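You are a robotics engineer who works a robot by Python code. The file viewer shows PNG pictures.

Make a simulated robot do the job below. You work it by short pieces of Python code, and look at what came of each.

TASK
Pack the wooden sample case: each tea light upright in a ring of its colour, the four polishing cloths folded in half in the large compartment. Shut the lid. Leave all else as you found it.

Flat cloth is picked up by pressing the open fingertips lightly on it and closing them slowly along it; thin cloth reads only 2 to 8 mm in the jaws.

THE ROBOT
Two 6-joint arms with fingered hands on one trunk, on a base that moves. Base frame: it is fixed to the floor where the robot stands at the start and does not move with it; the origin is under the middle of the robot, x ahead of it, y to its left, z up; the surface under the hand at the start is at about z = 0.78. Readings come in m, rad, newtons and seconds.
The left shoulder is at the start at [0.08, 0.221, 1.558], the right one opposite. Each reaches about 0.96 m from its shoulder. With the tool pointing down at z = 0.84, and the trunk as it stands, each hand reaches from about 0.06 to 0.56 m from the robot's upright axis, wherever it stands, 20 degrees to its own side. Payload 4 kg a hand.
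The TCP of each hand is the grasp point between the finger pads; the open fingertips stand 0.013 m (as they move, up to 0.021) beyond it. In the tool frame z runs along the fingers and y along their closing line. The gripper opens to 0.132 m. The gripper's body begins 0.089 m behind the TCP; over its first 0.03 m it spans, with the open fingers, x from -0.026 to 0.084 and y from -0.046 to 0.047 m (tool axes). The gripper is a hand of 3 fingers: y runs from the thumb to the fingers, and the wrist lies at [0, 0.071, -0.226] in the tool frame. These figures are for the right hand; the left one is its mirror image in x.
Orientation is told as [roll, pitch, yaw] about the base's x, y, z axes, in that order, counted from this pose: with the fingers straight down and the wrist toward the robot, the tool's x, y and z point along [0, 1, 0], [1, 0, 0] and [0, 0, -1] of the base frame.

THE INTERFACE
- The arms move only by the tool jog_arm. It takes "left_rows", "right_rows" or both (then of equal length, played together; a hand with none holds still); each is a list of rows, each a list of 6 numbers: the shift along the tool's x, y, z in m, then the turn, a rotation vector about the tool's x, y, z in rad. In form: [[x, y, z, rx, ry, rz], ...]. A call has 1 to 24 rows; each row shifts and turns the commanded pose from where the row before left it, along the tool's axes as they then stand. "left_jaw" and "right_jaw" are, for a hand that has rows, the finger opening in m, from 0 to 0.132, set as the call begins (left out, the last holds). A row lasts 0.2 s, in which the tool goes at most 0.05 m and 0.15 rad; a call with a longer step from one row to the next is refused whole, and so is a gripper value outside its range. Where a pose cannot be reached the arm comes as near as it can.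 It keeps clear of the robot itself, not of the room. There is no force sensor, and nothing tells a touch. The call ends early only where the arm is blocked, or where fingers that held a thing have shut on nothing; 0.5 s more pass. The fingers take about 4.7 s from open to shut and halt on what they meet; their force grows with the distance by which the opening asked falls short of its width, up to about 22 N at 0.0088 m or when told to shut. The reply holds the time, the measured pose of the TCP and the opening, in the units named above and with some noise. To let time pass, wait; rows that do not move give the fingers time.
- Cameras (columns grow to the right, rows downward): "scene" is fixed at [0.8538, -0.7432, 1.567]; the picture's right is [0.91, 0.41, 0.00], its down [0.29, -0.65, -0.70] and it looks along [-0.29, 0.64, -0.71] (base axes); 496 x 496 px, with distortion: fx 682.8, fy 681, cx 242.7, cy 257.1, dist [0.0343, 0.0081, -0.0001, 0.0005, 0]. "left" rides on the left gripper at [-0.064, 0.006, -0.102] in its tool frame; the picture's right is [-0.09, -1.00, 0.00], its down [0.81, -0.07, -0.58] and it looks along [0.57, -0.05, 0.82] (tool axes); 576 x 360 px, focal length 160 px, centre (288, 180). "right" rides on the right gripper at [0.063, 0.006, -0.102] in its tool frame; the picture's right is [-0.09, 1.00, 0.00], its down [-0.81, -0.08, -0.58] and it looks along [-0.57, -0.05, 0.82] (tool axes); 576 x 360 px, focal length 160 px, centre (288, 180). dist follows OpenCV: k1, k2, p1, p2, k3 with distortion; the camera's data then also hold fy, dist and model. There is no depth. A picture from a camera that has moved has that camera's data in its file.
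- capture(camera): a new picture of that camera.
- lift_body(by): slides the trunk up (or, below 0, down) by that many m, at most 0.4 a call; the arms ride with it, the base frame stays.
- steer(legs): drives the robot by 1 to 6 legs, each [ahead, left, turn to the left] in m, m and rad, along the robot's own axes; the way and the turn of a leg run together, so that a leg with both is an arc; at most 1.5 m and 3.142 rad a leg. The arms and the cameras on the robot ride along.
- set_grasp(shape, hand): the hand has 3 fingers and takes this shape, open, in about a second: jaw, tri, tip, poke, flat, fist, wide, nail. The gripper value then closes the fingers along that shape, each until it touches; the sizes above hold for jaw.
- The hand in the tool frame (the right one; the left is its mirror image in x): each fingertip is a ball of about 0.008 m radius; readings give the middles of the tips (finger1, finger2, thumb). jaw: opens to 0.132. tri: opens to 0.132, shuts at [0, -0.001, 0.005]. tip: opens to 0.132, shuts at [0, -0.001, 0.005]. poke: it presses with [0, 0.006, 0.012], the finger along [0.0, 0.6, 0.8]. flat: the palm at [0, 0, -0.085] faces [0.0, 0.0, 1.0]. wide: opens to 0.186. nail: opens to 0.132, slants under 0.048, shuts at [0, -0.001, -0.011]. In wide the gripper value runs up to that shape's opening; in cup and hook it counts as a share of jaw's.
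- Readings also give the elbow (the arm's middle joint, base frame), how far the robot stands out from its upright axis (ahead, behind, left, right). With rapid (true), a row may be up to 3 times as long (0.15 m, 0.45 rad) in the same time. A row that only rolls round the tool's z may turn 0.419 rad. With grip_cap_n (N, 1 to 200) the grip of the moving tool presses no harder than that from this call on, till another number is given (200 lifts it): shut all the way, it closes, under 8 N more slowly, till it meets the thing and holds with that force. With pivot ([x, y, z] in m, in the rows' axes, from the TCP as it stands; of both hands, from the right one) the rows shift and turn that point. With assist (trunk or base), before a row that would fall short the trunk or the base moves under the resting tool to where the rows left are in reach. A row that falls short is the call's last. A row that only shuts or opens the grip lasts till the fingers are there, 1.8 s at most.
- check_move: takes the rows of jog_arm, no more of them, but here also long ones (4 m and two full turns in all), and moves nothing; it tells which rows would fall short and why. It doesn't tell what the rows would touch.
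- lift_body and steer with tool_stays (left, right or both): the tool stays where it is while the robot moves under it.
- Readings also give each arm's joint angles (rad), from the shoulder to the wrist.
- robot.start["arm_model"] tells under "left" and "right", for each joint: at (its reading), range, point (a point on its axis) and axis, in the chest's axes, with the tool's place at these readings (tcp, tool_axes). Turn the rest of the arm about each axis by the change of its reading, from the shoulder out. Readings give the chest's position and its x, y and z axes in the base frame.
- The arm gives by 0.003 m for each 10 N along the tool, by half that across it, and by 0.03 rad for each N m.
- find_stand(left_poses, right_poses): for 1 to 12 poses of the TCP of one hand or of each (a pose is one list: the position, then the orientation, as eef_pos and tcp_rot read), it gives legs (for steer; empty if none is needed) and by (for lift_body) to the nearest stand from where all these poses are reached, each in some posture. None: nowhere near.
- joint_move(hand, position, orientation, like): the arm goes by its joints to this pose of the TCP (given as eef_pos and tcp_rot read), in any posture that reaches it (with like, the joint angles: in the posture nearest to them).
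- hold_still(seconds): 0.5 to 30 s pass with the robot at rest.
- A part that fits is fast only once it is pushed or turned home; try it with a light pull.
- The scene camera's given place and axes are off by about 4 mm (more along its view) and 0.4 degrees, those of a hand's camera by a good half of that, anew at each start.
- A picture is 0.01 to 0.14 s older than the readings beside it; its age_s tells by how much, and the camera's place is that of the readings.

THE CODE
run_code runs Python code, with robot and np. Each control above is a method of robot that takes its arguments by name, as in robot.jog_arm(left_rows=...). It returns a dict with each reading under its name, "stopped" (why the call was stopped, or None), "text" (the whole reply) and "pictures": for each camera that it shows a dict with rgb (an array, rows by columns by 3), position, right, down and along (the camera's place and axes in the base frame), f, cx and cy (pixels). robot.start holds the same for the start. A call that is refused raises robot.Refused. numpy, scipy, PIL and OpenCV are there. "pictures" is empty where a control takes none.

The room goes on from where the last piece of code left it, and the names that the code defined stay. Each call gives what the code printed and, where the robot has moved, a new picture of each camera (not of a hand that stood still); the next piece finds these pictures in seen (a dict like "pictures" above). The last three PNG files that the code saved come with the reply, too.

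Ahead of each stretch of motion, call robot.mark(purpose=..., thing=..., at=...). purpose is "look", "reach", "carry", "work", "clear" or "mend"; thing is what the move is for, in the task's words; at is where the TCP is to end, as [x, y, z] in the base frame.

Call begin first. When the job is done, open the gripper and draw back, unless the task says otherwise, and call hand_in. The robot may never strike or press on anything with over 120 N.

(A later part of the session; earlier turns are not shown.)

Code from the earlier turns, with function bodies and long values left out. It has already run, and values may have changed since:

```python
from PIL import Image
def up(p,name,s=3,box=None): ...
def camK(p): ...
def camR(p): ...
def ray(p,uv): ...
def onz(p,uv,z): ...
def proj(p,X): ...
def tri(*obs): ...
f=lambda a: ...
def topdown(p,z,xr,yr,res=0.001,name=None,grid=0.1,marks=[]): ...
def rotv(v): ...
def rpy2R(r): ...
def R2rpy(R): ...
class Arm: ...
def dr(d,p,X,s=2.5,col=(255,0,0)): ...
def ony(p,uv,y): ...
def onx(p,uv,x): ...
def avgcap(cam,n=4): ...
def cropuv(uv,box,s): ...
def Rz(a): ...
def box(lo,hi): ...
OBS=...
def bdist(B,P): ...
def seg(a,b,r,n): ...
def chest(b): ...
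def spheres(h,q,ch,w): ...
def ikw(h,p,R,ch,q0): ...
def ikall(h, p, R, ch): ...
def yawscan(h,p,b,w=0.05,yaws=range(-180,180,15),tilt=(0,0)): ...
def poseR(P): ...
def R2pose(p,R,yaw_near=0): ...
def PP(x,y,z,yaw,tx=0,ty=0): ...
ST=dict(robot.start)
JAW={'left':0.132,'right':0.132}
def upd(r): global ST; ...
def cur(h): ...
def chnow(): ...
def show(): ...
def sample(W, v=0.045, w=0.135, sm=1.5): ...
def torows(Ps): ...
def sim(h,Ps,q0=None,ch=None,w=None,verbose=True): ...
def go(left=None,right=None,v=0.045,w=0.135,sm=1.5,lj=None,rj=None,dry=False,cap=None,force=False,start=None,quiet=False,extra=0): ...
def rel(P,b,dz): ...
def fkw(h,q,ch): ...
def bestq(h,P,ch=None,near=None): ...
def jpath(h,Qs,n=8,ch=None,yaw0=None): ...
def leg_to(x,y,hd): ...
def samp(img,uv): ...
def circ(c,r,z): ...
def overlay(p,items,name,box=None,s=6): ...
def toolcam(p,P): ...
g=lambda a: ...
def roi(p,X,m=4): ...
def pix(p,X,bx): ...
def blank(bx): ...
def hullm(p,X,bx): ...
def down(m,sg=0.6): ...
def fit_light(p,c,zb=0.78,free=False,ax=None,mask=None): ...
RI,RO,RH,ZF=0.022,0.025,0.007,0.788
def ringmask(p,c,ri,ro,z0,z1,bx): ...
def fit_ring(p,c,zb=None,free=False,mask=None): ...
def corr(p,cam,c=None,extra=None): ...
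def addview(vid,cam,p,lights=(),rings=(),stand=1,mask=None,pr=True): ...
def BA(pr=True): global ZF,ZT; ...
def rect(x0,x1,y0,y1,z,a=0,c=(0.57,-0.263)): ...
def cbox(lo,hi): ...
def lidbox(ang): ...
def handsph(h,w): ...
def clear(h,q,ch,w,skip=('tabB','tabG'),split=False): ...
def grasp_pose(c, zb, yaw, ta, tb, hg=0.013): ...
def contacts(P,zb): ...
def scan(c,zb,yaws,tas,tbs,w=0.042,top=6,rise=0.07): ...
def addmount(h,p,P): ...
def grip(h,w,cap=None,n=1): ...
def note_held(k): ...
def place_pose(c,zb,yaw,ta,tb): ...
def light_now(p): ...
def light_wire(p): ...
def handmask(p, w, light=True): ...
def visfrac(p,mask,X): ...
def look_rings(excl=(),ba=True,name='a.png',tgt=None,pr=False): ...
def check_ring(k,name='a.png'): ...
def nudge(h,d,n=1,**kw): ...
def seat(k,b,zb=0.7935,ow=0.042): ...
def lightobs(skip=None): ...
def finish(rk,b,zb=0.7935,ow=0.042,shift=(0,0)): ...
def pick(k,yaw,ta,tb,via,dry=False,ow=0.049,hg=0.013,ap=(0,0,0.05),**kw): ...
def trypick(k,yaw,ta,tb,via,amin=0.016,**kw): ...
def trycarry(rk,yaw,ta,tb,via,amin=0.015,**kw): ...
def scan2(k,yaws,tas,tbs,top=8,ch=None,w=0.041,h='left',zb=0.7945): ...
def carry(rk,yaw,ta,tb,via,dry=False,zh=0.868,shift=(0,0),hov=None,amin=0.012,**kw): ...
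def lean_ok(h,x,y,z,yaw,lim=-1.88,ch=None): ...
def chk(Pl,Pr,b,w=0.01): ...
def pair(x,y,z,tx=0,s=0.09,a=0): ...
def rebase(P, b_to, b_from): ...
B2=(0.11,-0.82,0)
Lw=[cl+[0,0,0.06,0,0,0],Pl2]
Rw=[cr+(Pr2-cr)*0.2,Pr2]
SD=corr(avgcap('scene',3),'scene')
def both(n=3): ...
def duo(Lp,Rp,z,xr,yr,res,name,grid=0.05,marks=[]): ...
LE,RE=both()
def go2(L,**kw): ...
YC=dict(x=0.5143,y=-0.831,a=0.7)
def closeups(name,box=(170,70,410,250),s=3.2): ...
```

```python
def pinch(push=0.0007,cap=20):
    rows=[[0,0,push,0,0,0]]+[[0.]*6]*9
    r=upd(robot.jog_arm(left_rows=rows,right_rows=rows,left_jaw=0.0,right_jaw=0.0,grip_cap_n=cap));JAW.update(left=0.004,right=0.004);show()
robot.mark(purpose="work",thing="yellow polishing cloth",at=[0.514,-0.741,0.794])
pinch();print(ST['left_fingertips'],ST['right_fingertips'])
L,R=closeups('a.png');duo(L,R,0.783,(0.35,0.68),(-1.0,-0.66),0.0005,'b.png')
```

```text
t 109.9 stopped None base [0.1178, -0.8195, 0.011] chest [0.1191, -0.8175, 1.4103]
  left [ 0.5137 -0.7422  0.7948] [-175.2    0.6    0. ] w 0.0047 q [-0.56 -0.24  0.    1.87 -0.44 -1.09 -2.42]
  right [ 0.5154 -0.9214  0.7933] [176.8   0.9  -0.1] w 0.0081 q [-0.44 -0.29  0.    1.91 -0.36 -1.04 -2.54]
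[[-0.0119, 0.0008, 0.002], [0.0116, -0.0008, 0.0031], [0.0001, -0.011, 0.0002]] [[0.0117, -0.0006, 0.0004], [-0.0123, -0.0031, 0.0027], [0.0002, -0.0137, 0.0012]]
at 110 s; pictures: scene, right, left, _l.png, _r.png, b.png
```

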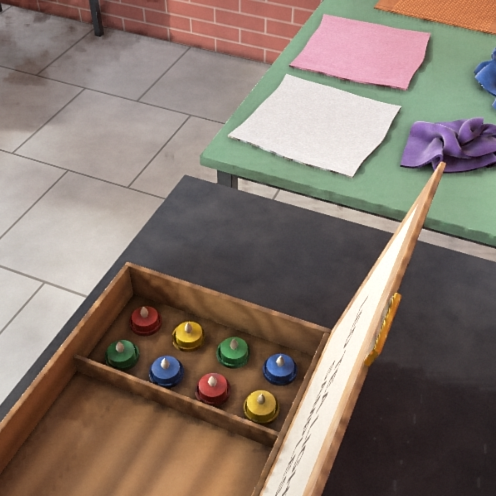

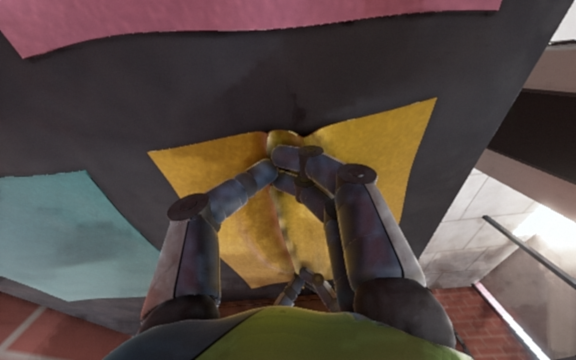

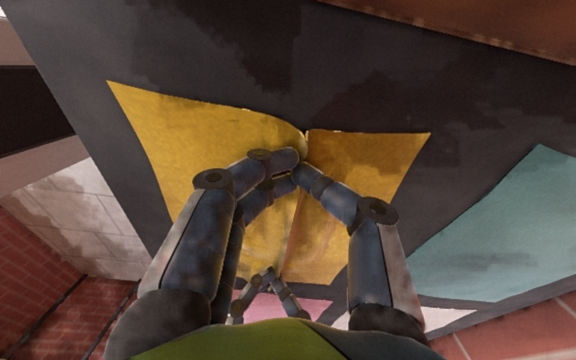

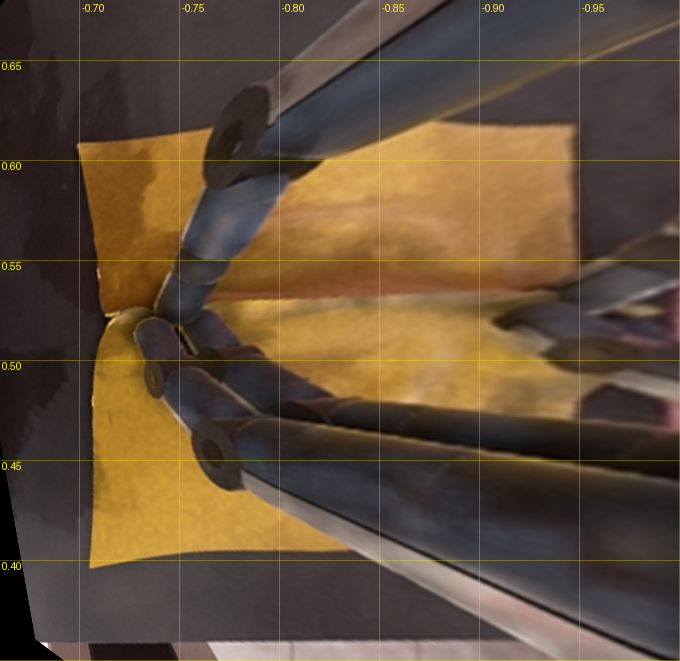

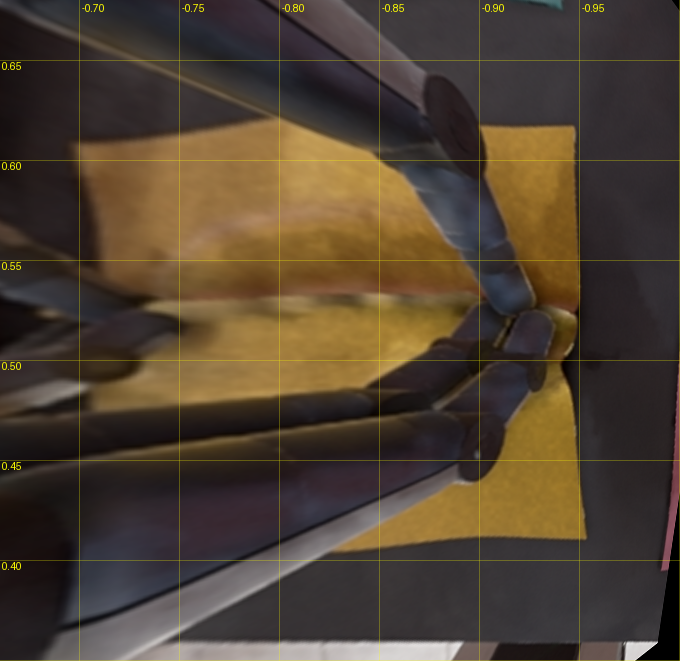

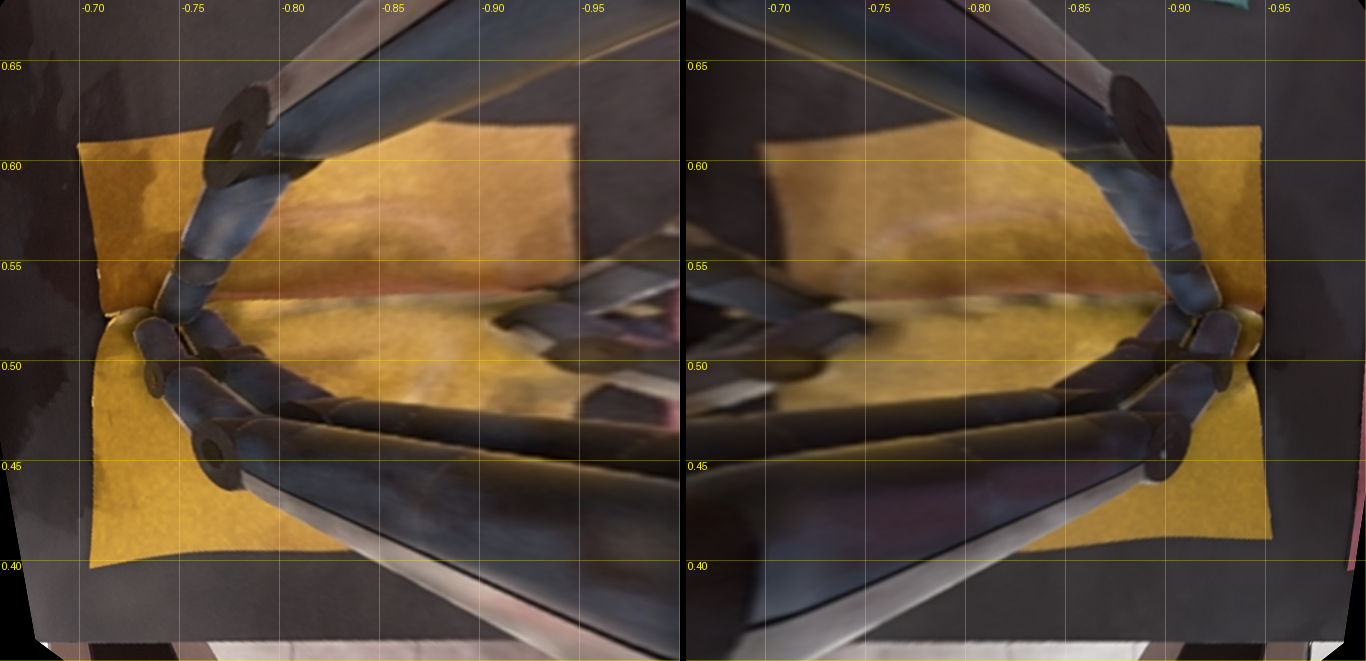

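```python
def duo(Lp,Rp,z,xr,yr,res,name,grid=0.05,marks=[]):
    import io
    ims=[]
    for p in(Lp,Rp):
        topdown(p,z,xr,yr,res,'/tmp/_t.bmp',grid,marks);ims.append(Image.open('/tmp/_t.bmp').copy())
    a,b=ims;K=Image.new('RGB',(a.width*2+6,a.height));K.paste(a,(0,0));K.paste(b,(a.width+6,0));K.save(name)
closeups('a.png',(240,110,350,220),7);closeups('b.png',(230,225,340,320),7);
```

```text
at 110 s; pictures: a.png, b.png
```

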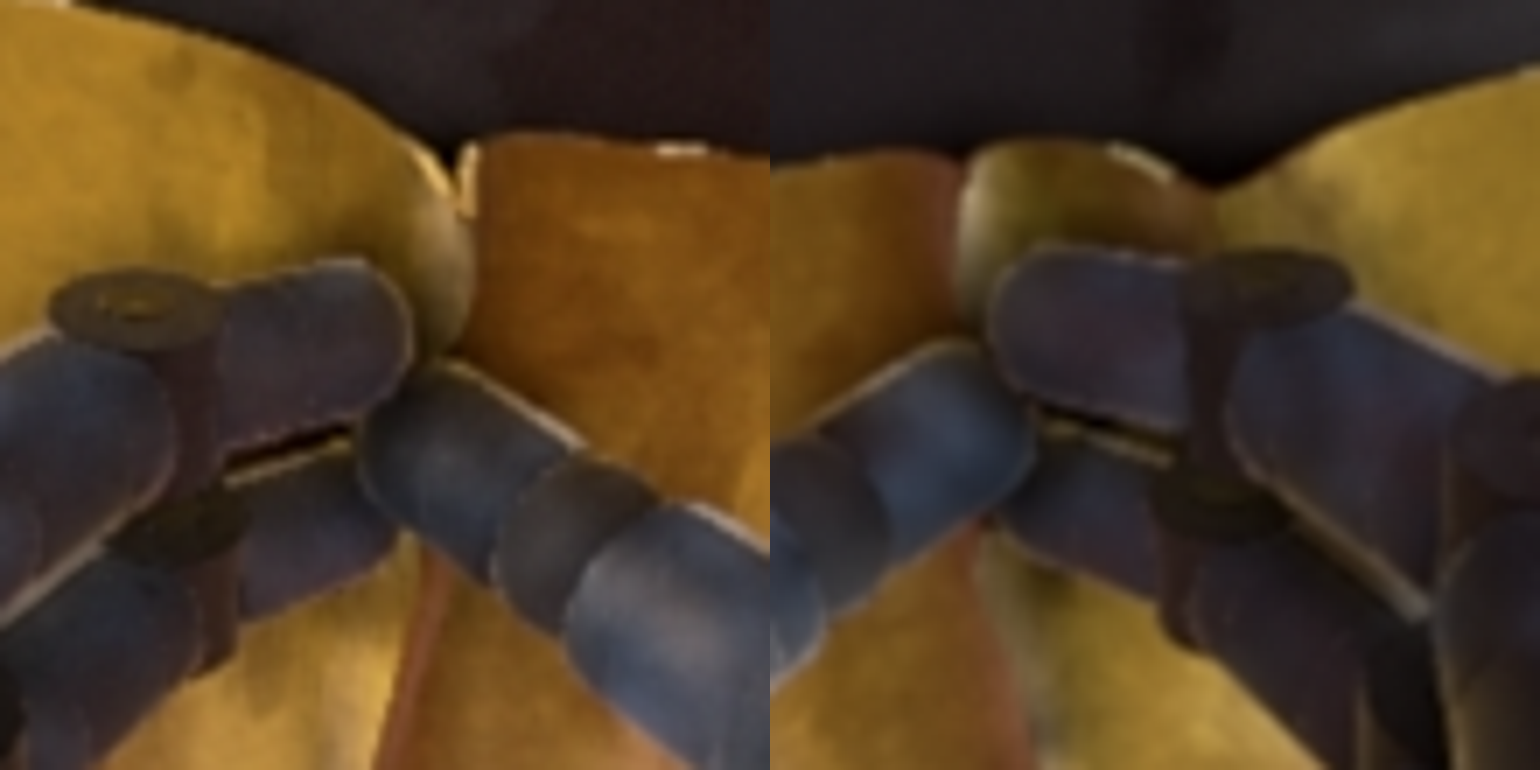

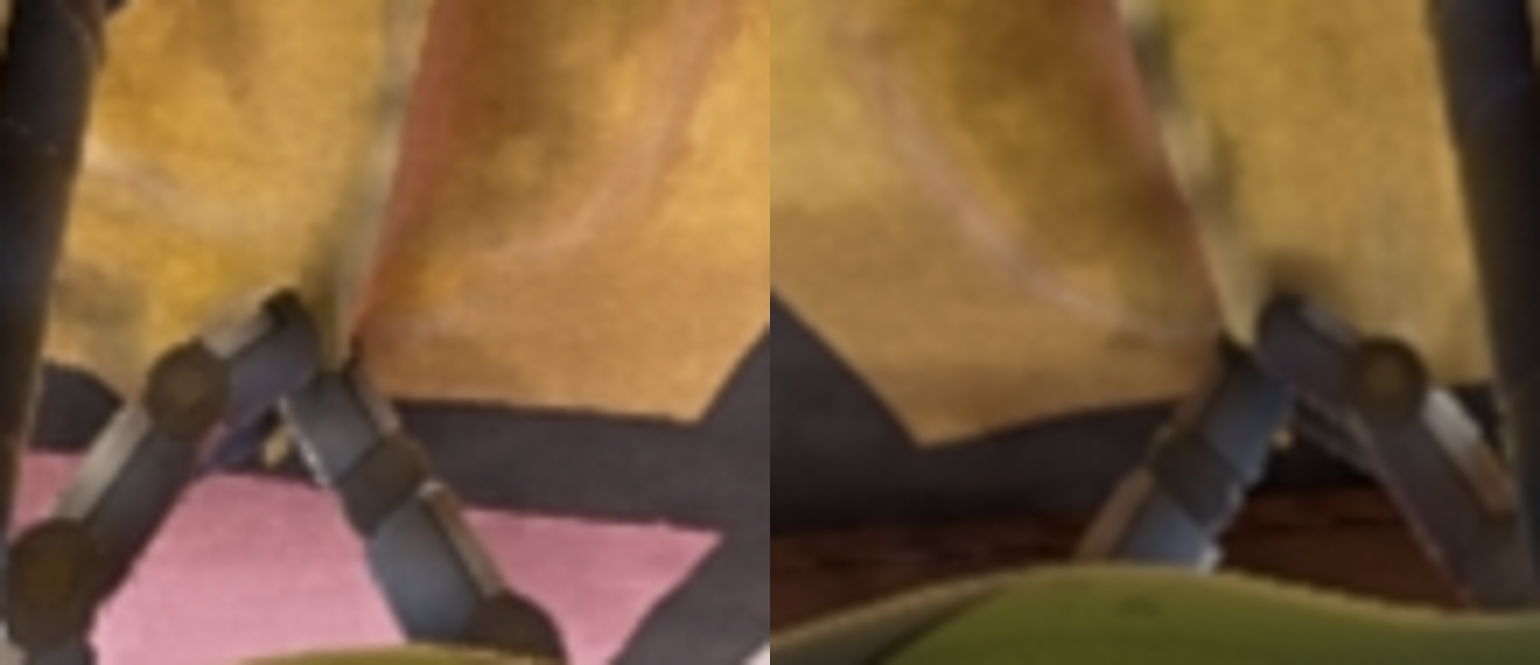

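```python
robot.mark(purpose="carry",thing="yellow polishing cloth",at=[0.567,-0.403,0.812])
go2([pair(YC['x'],YC['y'],0.835,1,a=YC['a'])],v=0.015);show();print(ST['left_fingertips'],ST['right_fingertips'])
L,R=closeups('a.png')
```

```text
sim left: rows 5 err 0.0002 margin (0.518, 6, 5) dq 0.04 arm (0.0413, 'cR', 53, 0) fingers (0.0694, 'cR', 16, 5) qend [-0.55 -0.23  0.    1.99 -0.4  -1.21 -2.48]
 sim right: rows 5 err 0.0002 margin (0.409, 6, 5) dq 0.04 arm (0.094, 'tabB', 48, 0) fingers (0.2433, 'cR', 29, 1) qend [-0.44 -0.28  0.    2.03 -0.34 -1.16 -2.59]
  off left [ 0.5  0.4 -2.3 -0.5  6.9 -3.2]
  off right [ 0.2 -0.8 -0.5  2.  -1.5 -1.1]
t 111.3 stopped None base [0.1178, -0.8196, 0.011] chest [0.1198, -0.8176, 1.4103]
  left [ 0.5137 -0.7406  0.8327] [-175.3    1.4   -0.2] w 0.0044 q [-0.55 -0.23  0.    1.98 -0.41 -1.2  -2.48]
  right [ 0.5156 -0.9218  0.8345] [176.8   0.9  -0.1] w 0.0078 q [-0.44 -0.29  0.    2.03 -0.35 -1.15 -2.59]
[[-0.0119, 0.0008, 0.002], [0.0116, -0.0008, 0.0031], [0.0001, -0.011, 0.0002]] [[0.0117, -0.0006, 0.0004], [-0.0123, -0.0031, 0.0027], [0.0002, -0.0137, 0.0012]]
at 111 s; pictures: scene, right, left, a.png
```

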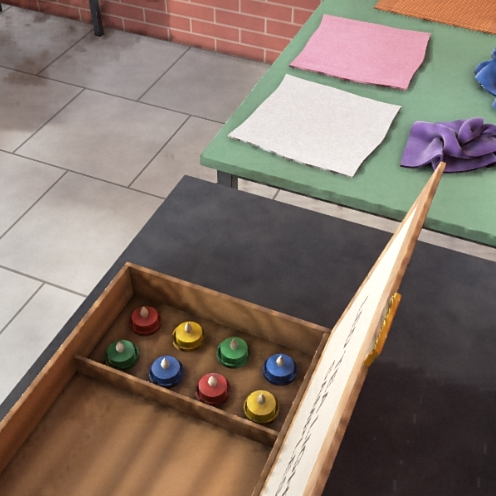

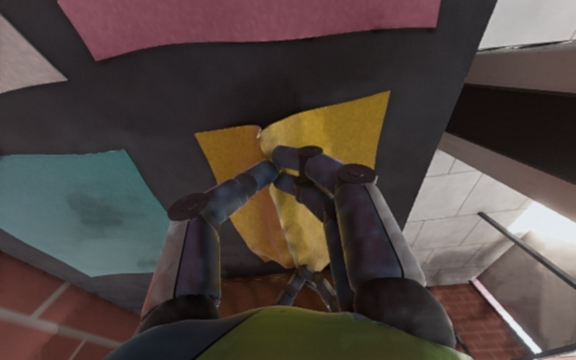

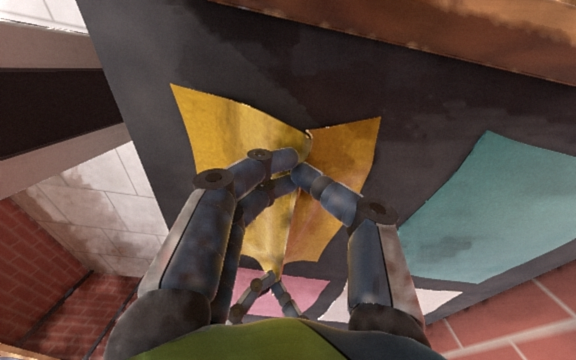

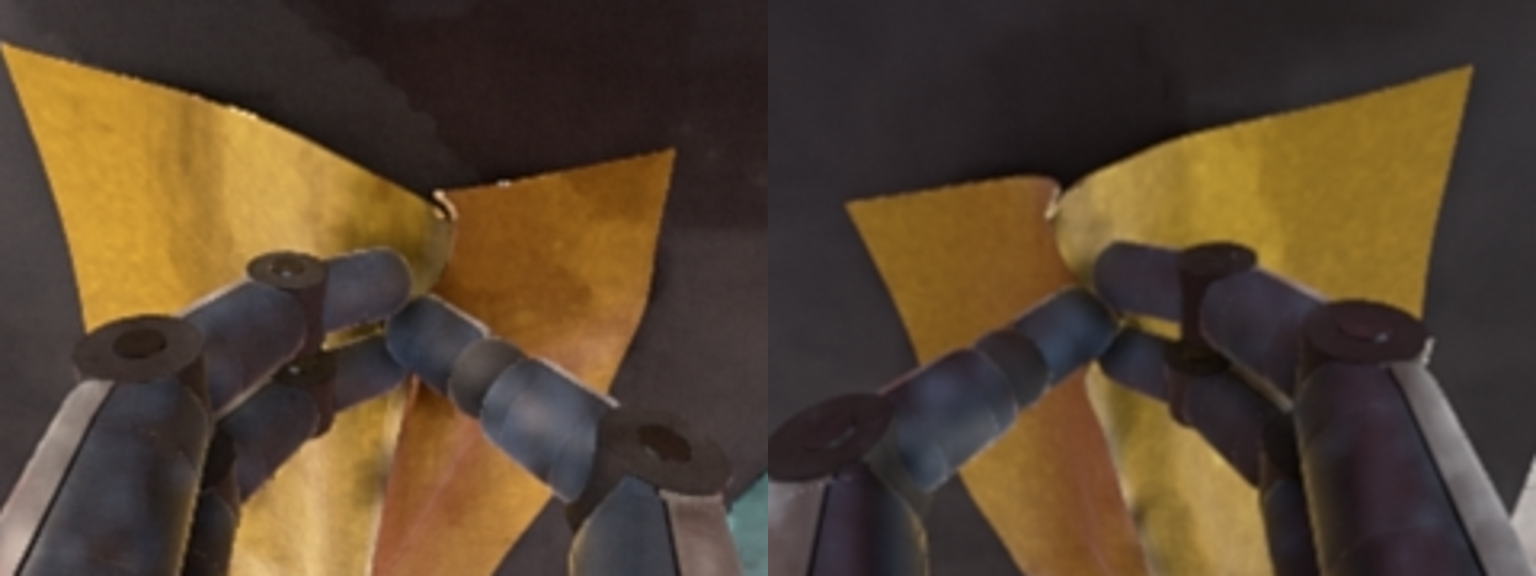

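```python
go2([pair(0.512,-0.831,0.93,0),pair(0.505,-0.825,0.995,0)],v=0.035);show()
L,R=closeups('a.png',(190,60,390,300),3.8)
```

```text
sim left: rows 7 err 0.0002 margin (0.182, 3, 7) dq 0.09 arm (0.0776, 'cR', 53, 0) fingers (0.0689, 'cR', 16, 1) qend [-0.55 -0.12  0.    2.38 -0.38 -1.65 -2.68]
 sim right: rows 7 err 0.0002 margin (0.15, 3, 7) dq 0.10 arm (0.1352, 'tabB', 48, 0) fingers (0.2464, 'cR', 29, 0) qend [-0.49 -0.16  0.    2.42 -0.35 -1.64 -2.71]
  off left [-0.4  0.5  0.6 -1.2  1.9  2.1]
  off right [ 0.2  1.  -0.  -3.8  4.2  2.7]
t 113.2 stopped None base [0.1178, -0.8195, 0.011] chest [0.1198, -0.8176, 1.4103]
  left [ 0.5046 -0.7345  0.9956] [-176.1    0.1    0.1] w 0.0044 q [-0.56 -0.13  0.    2.39 -0.38 -1.65 -2.68]
  right [ 0.5052 -0.914   0.995 ] [175.8   0.2   0.2] w 0.0078 q [-0.5  -0.16  0.    2.42 -0.36 -1.64 -2.7 ]
at 114 s; pictures: scene, right, left, a.png
```

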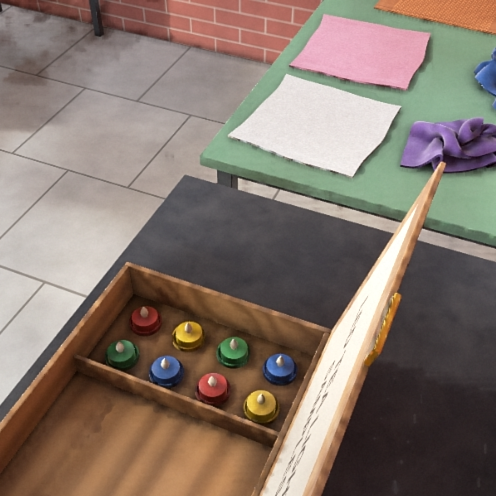

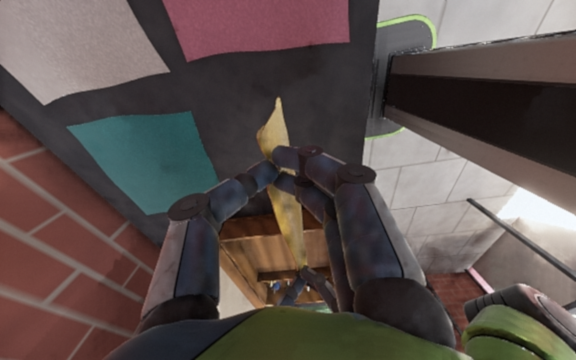

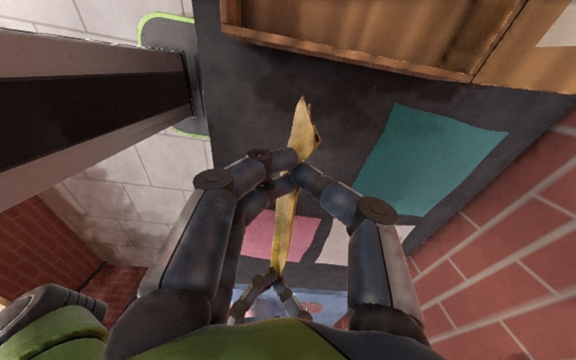

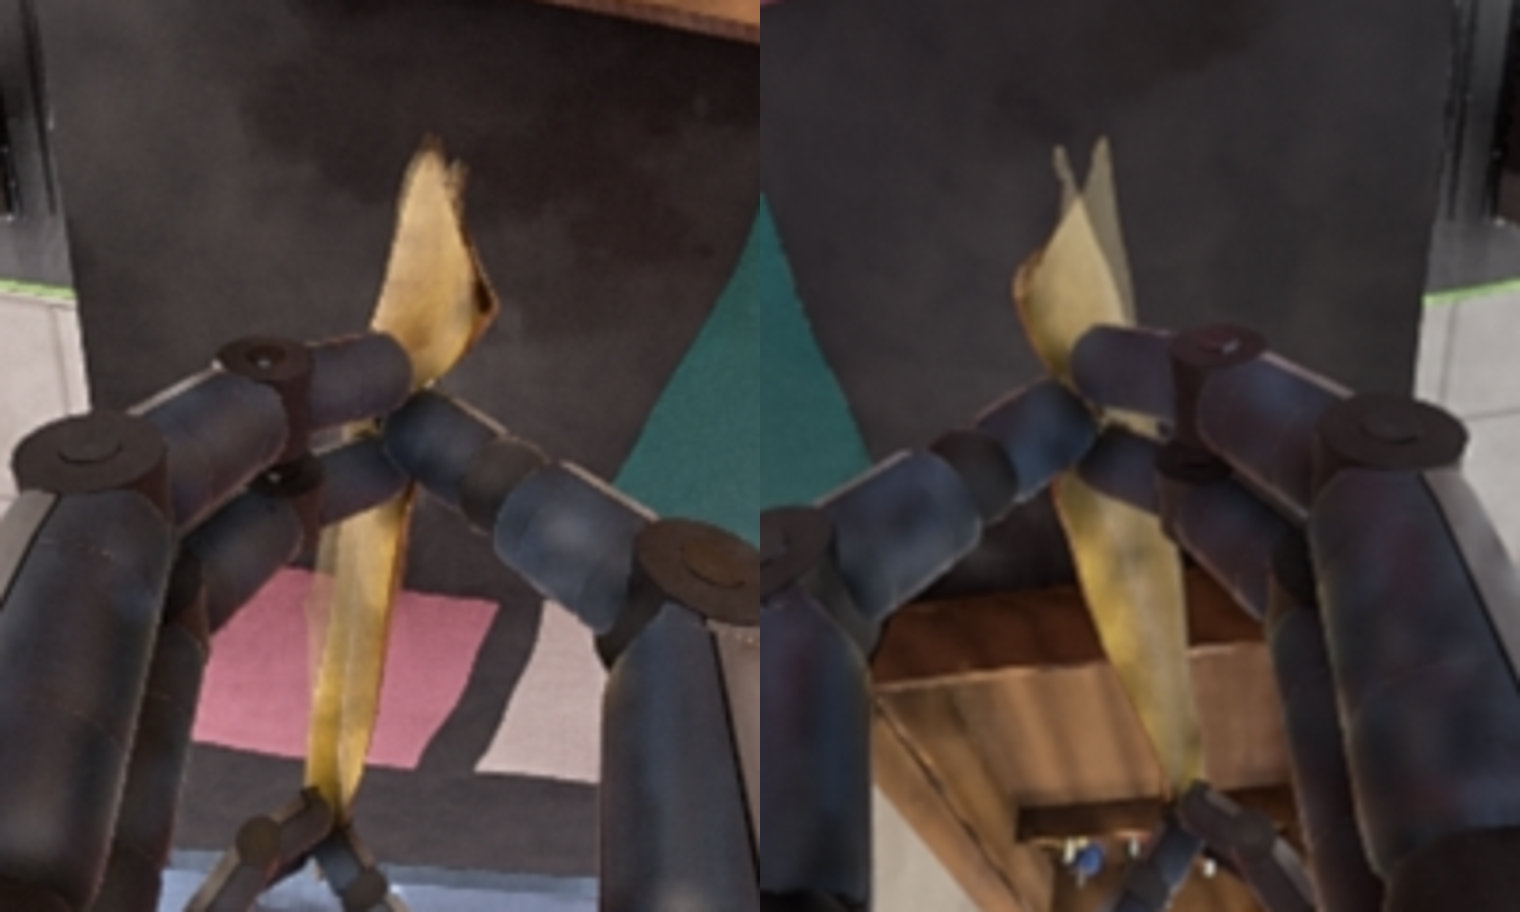

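```python
L,R=both(1)
print('corner L',ony(L,(302,96),-0.70),ony(L,(302,96),-0.705),'apex',ony(L,(321,142),-0.70));print('corner R',ony(R,(278,97),-0.95),'apex',ony(R,(257,136),-0.952))
upd(robot.steer(legs=[leg_to(0.11,-0.49,0)]));show()
L,R=both(1);up(L,'a.png',3,(100,0,480,360))
```

```text
corner L [ 0.5188 -0.7     0.8534] [ 0.5228 -0.705   0.8116] apex [ 0.5173 -0.7     1.0161]
corner R [ 0.5074 -0.95    0.8945] apex [ 0.5109 -0.952   1.0253]
t 117.6 stopped None base [0.1142, -0.4803, -0.011] chest [0.113, -0.4831, 1.4103]
  left [ 0.4995 -0.4076  0.9956] [-177.3    0.1   -0.1] w 0.0044 q [-0.56 -0.13  0.    2.39 -0.38 -1.65 -2.68]
  right [ 0.4965 -0.587   0.9945] [174.6   0.2   0.1] w 0.0078 q [-0.49 -0.16  0.    2.41 -0.36 -1.64 -2.7 ]
at 118 s; pictures: scene, right, left, a.png
```

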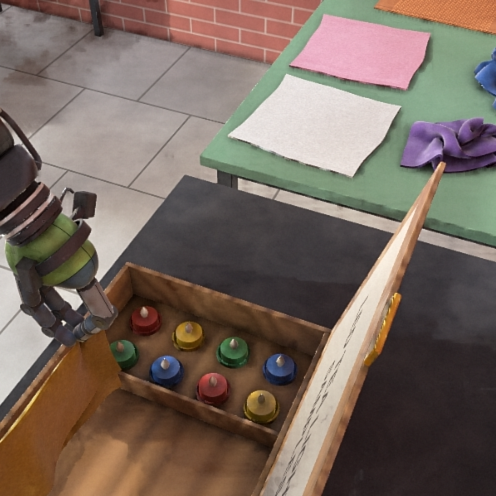

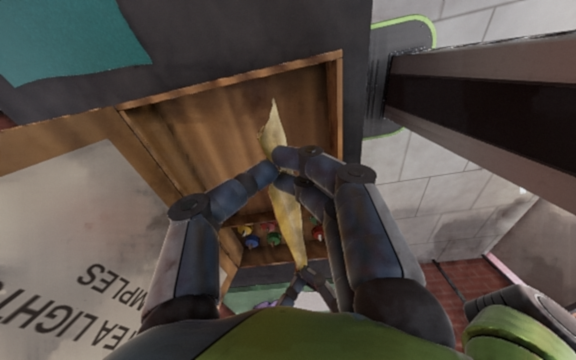

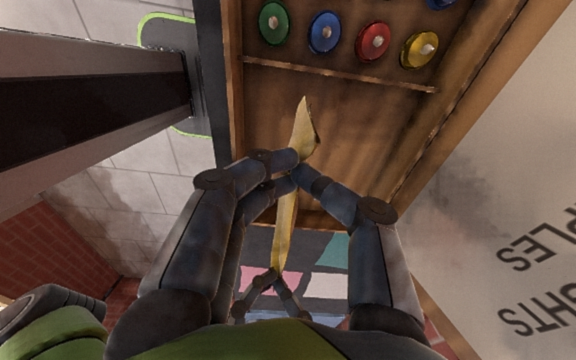

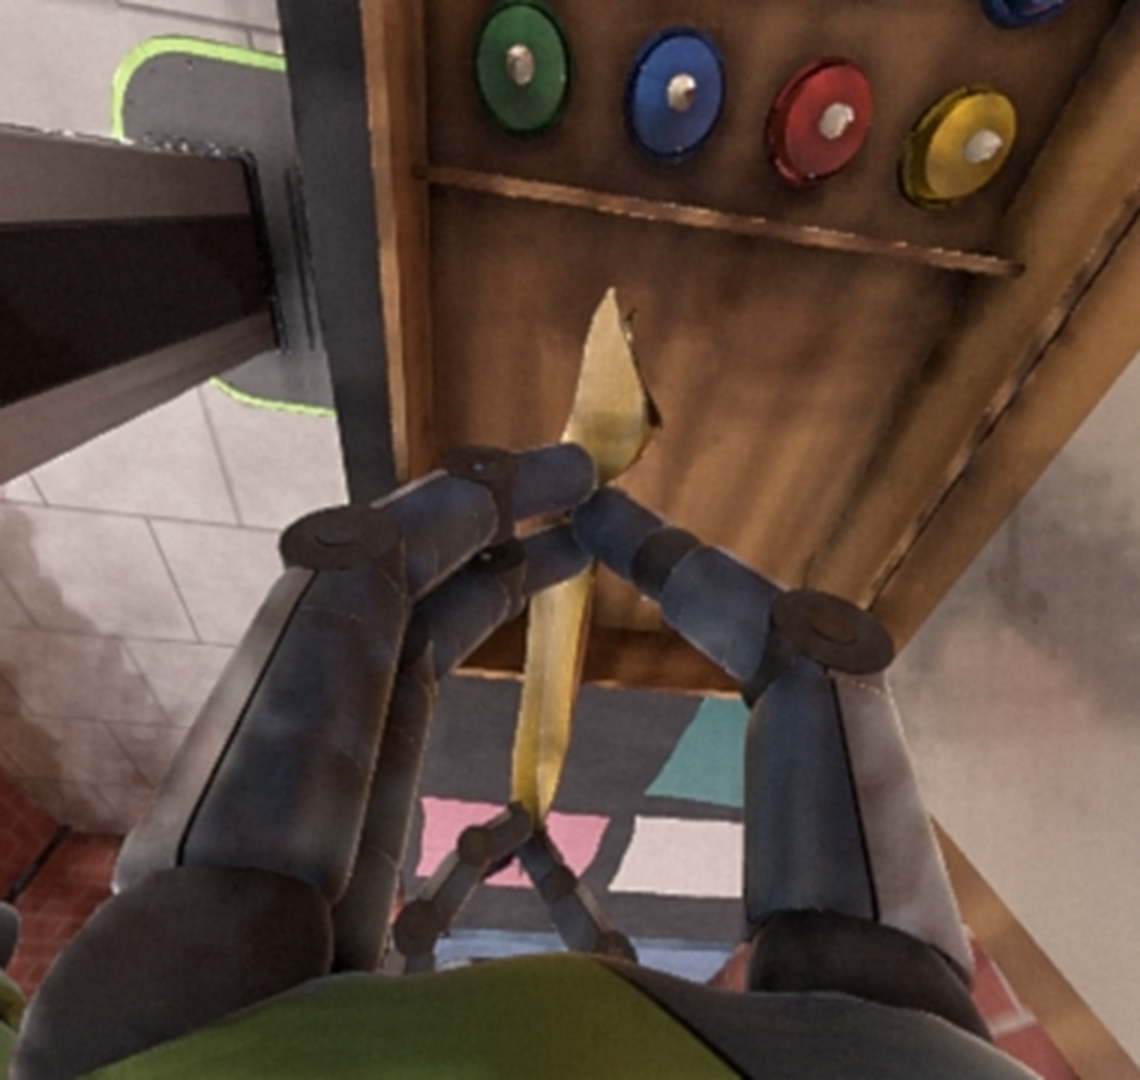

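```python
Sx=corr(avgcap('scene',2),'scene');L,R=both(1)
up(Sx,'a.png',6,(0,280,200,496))
it=[rect(0.4205,0.7225,-0.644,-0.190,0.851,0.007),rect(0.4205,0.7225,-0.644,-0.342,ZF,0.007),rect(0.4205,0.7225,-0.342,-0.336,0.822,0.007)]
a=overlay(L,it,None,(200,0,500,260),2.6);b=overlay(R,it,None,(80,0,380,260),2.6);K=Image.new('RGB',(a.width*2,a.height));K.paste(a,(0,0));K.paste(b,(a.width,0));K.save('b.png')
```

```text
at 118 s; pictures: a.png, b.png
```

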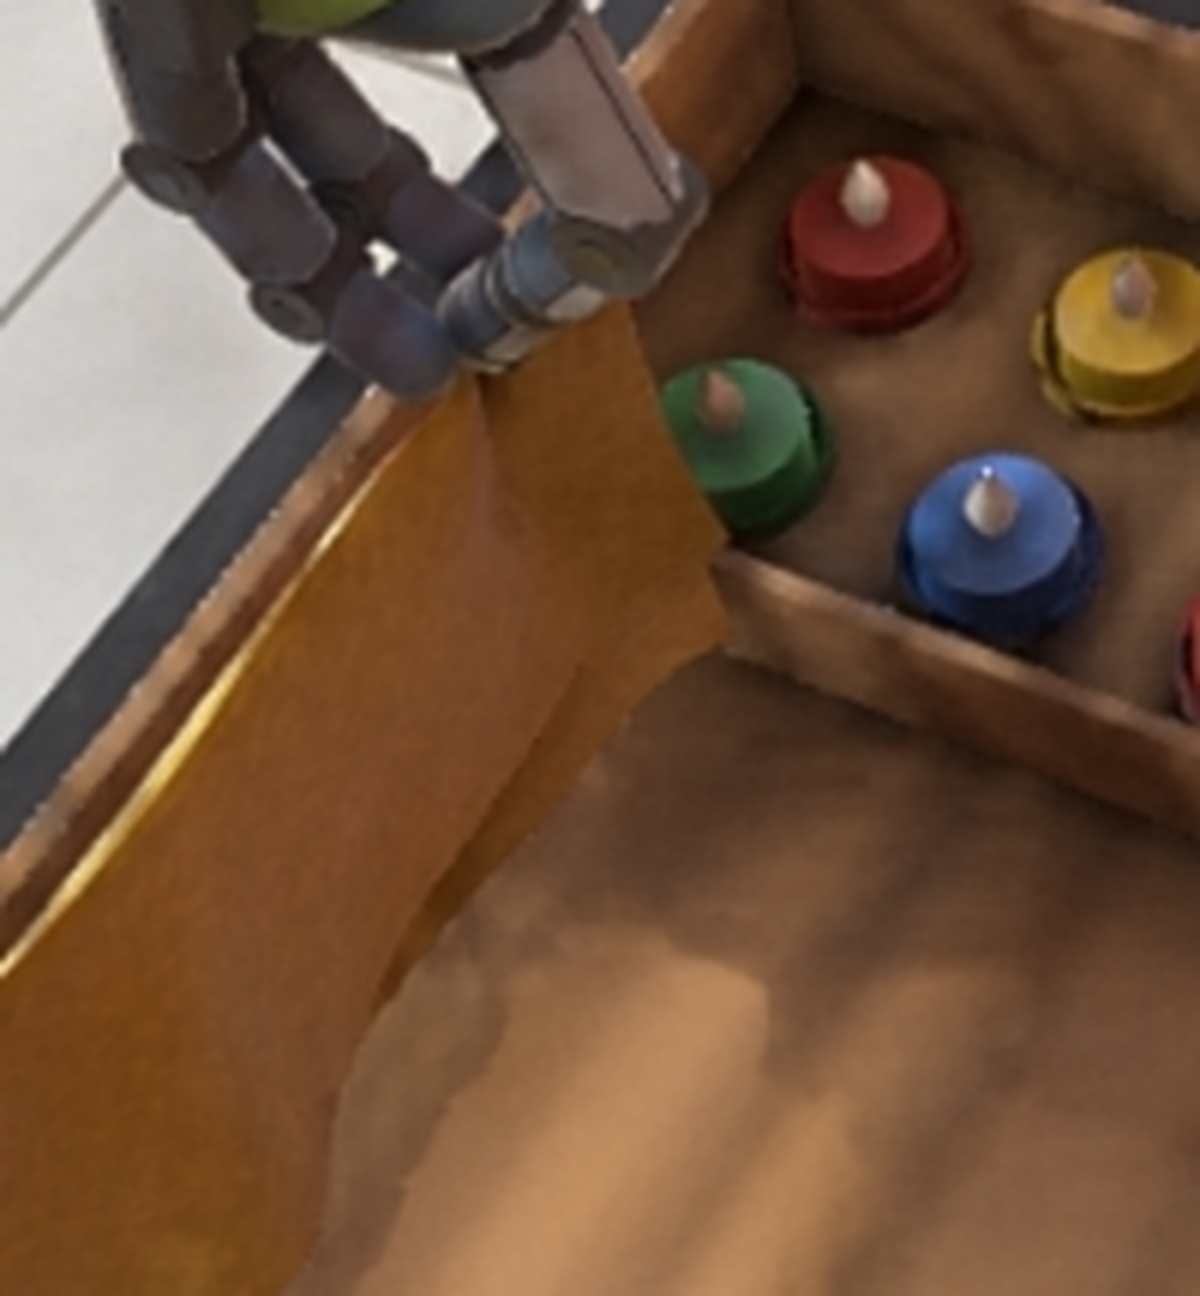

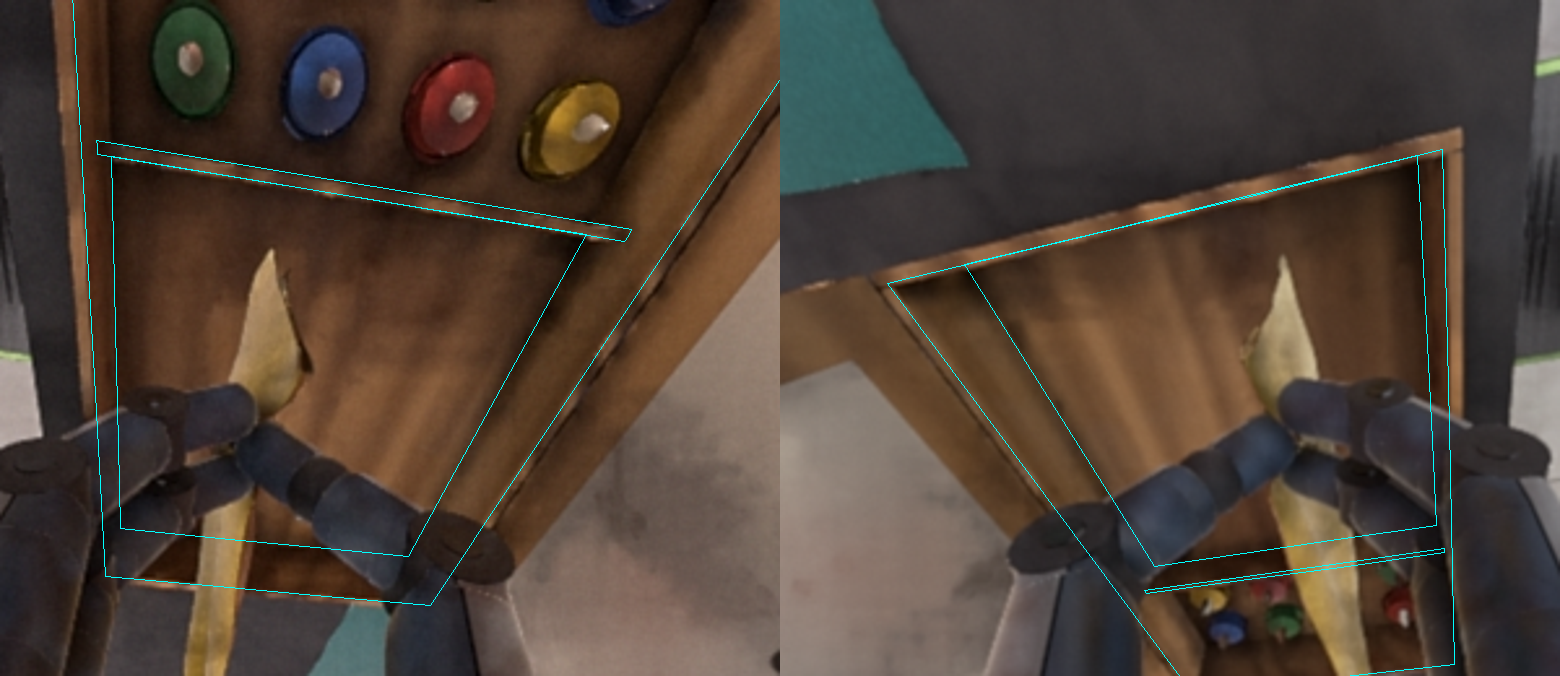

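```python
print('near layer',tri((Sx,cropuv((727,645),(0,280),6)),(L,cropuv((272,248),(200,0),2.6))))
print('far layer',tri((Sx,cropuv((727,540),(0,280),6)),(L,cropuv((289,268),(200,0),2.6))))
c=cur('left');print(c,ST['left_fingertips'])
for uv in((580,665),(435,885),(380,1010),(335,1110),(310,1260),(630,715),(520,850)): print(uv,onx(Sx,cropuv(uv,(0,280),6),0.508))
a=overlay(L,[],None,(270,80,340,190),10);b=overlay(R,[],None,(240,80,310,190),10);K=Image.new('RGB',(a.width*2,a.height));K.paste(a,(0,0));K.paste(b,(a.width,0));K.save('b.png')
```

```text
near layer (array([ 0.5169, -0.3708,  0.8488]), [0.0013, 0.0013])
far layer (array([ 0.5225, -0.372 ,  0.8907]), [0.0001, 0.0001])
[ 0.4995 -0.4076  0.9956 -3.095   0.0021 -0.0019] [[-0.0119, 0.0008, 0.002], [0.0116, -0.0008, 0.0031], [0.0001, -0.011, 0.0002]]
(580, 665) [ 0.508  -0.4054  0.8835]
(435, 885) [ 0.508  -0.4564  0.8802]
(380, 1010) [ 0.508  -0.478   0.8689]
(335, 1110) [ 0.508  -0.4952  0.8604]
(310, 1260) [ 0.508  -0.5124  0.8322]
(630, 715) [ 0.508  -0.3957  0.8517]
(520, 850) [ 0.508  -0.434   0.8583]
at 118 s; pictures: b.png
```

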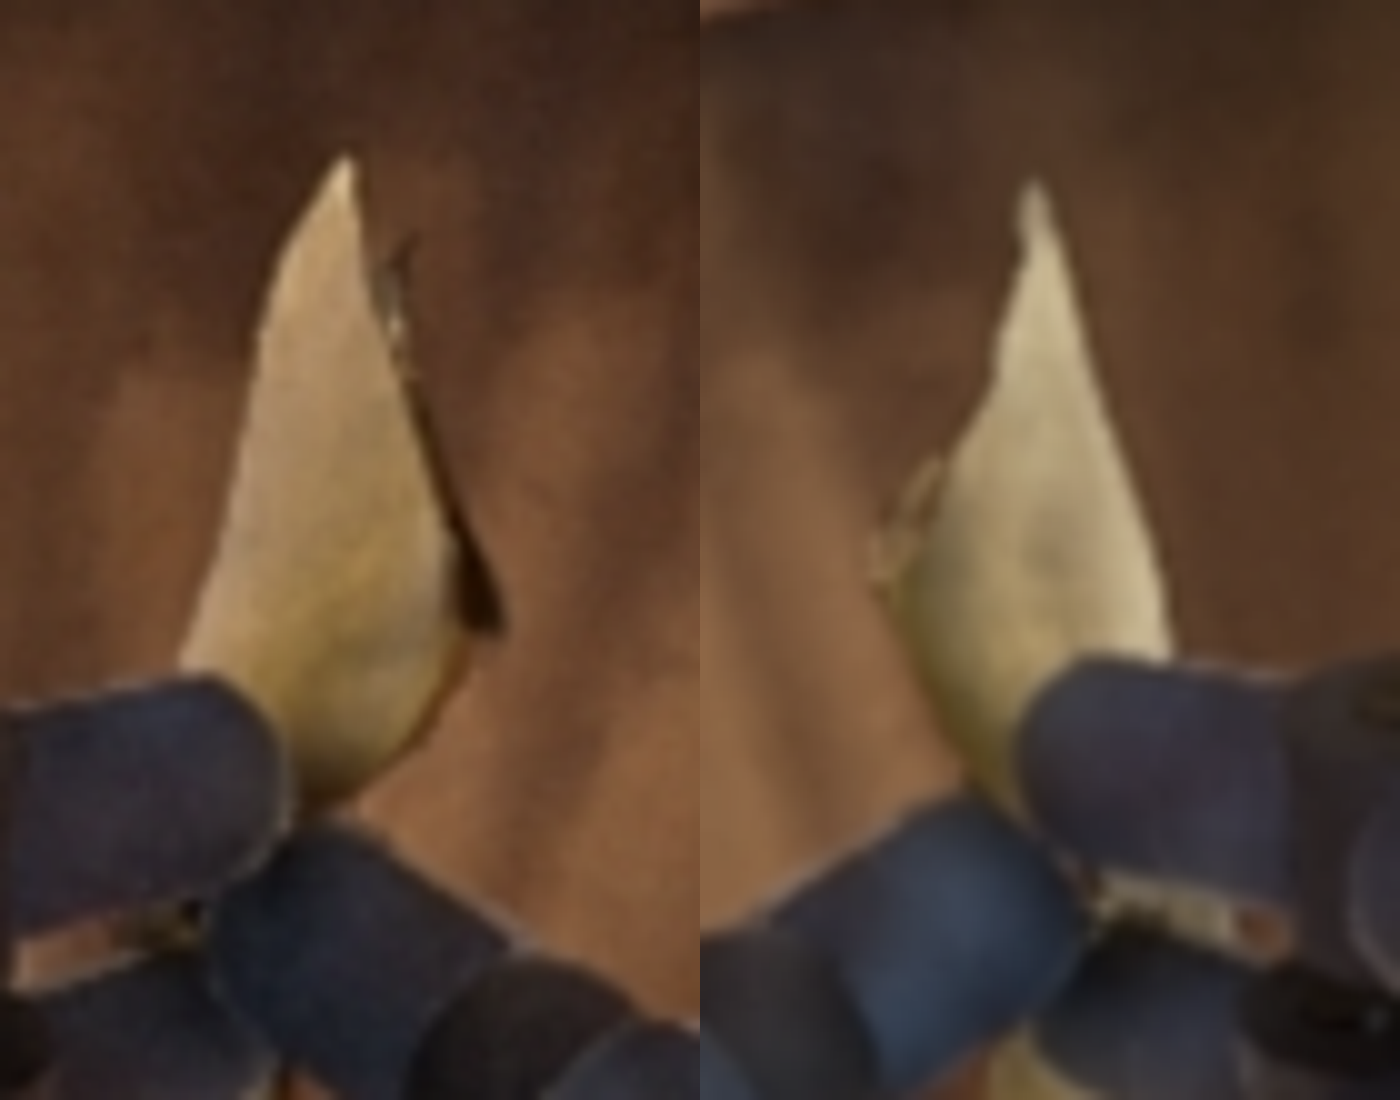

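```python
CY=-0.4935
lay_back=[pair(0.685,CY,0.975,-20,a=0.4),pair(0.70,CY,0.94,-22,a=0.4),pair(0.675,CY,0.922,-24,a=0.4),pair(0.60,CY,0.845,-31,a=0.4),pair(0.568,CY,0.812,-33,a=0.4)]
Ps=go2(lay_back,v=[0.03,0.018,0.016,0.018,0.015],sm=3,dry=True)
ck=robot.check_move(left_rows=torows(Ps['left'])[:24],right_rows=torows(Ps['right'])[:24])['text'];print(ck[:400])
```

```text
sim left: rows 23 err 0.0000 margin (0.19, 3, 1) dq 0.10 arm (0.0522, 'cF', 50, 23) fingers (0.0408, 'lid', 32, 10) qend [-0.64 -0.35  0.    1.79 -1.26 -0.71 -1.69]
 sim right: rows 23 err 0.0002 margin (0.165, 3, 1) dq 0.11 arm (0.0304, 'cR', 53, 23) fingers (0.0397, 'cR', 14, 23) qend [-0.57 -0.37  0.    1.81 -1.23 -0.61 -1.74]
every row is in reach
left fingertips at the last pose, as now bent (base frame): [[0.567, -0.391, 0.809], [0.571, -0.414, 0.811], [0.577, -0.402, 0.817]]
right fingertips at the last pose, as now bent (base frame): [[0.569, -0.594, 0.811], [0.574, -0.571, 0.812], [0.58, -0.583, 0.818]]
at 118 s; pictures: scene
```

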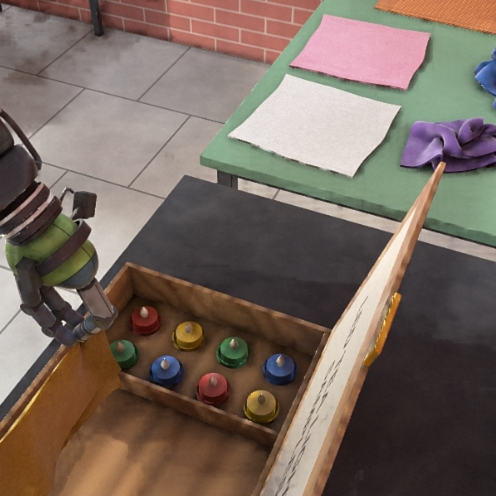

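```python
robot.mark(purpose="carry",thing="yellow polishing cloth",at=[0.568,CY+0.09,0.812])
go2(lay_back,v=[0.03,0.018,0.016,0.018,0.015],sm=3,quiet=True);show()
L,R=both(1);duo(L,R,0.795,(0.40,0.76),(-0.68,-0.31),0.0005,'a.png')
Sx=corr(avgcap('scene',2),'scene');up(Sx,'b.png',5,(40,320,300,496))
```

```text
t 123.7 stopped None base [0.1142, -0.4798, -0.011] chest [0.1129, -0.4804, 1.4103]
  left [ 0.5677 -0.4021  0.812 ] [-175.4  -32.9   -0.1] w 0.0036 q [-0.65 -0.35  0.    1.79 -1.26 -0.72 -1.68]
  right [ 0.5685 -0.5825  0.8122] [176.5 -32.9  -0.1] w 0.0065 q [-0.57 -0.38  0.    1.81 -1.24 -0.61 -1.73]
at 124 s; pictures: scene, right, left, a.png, b.png
```

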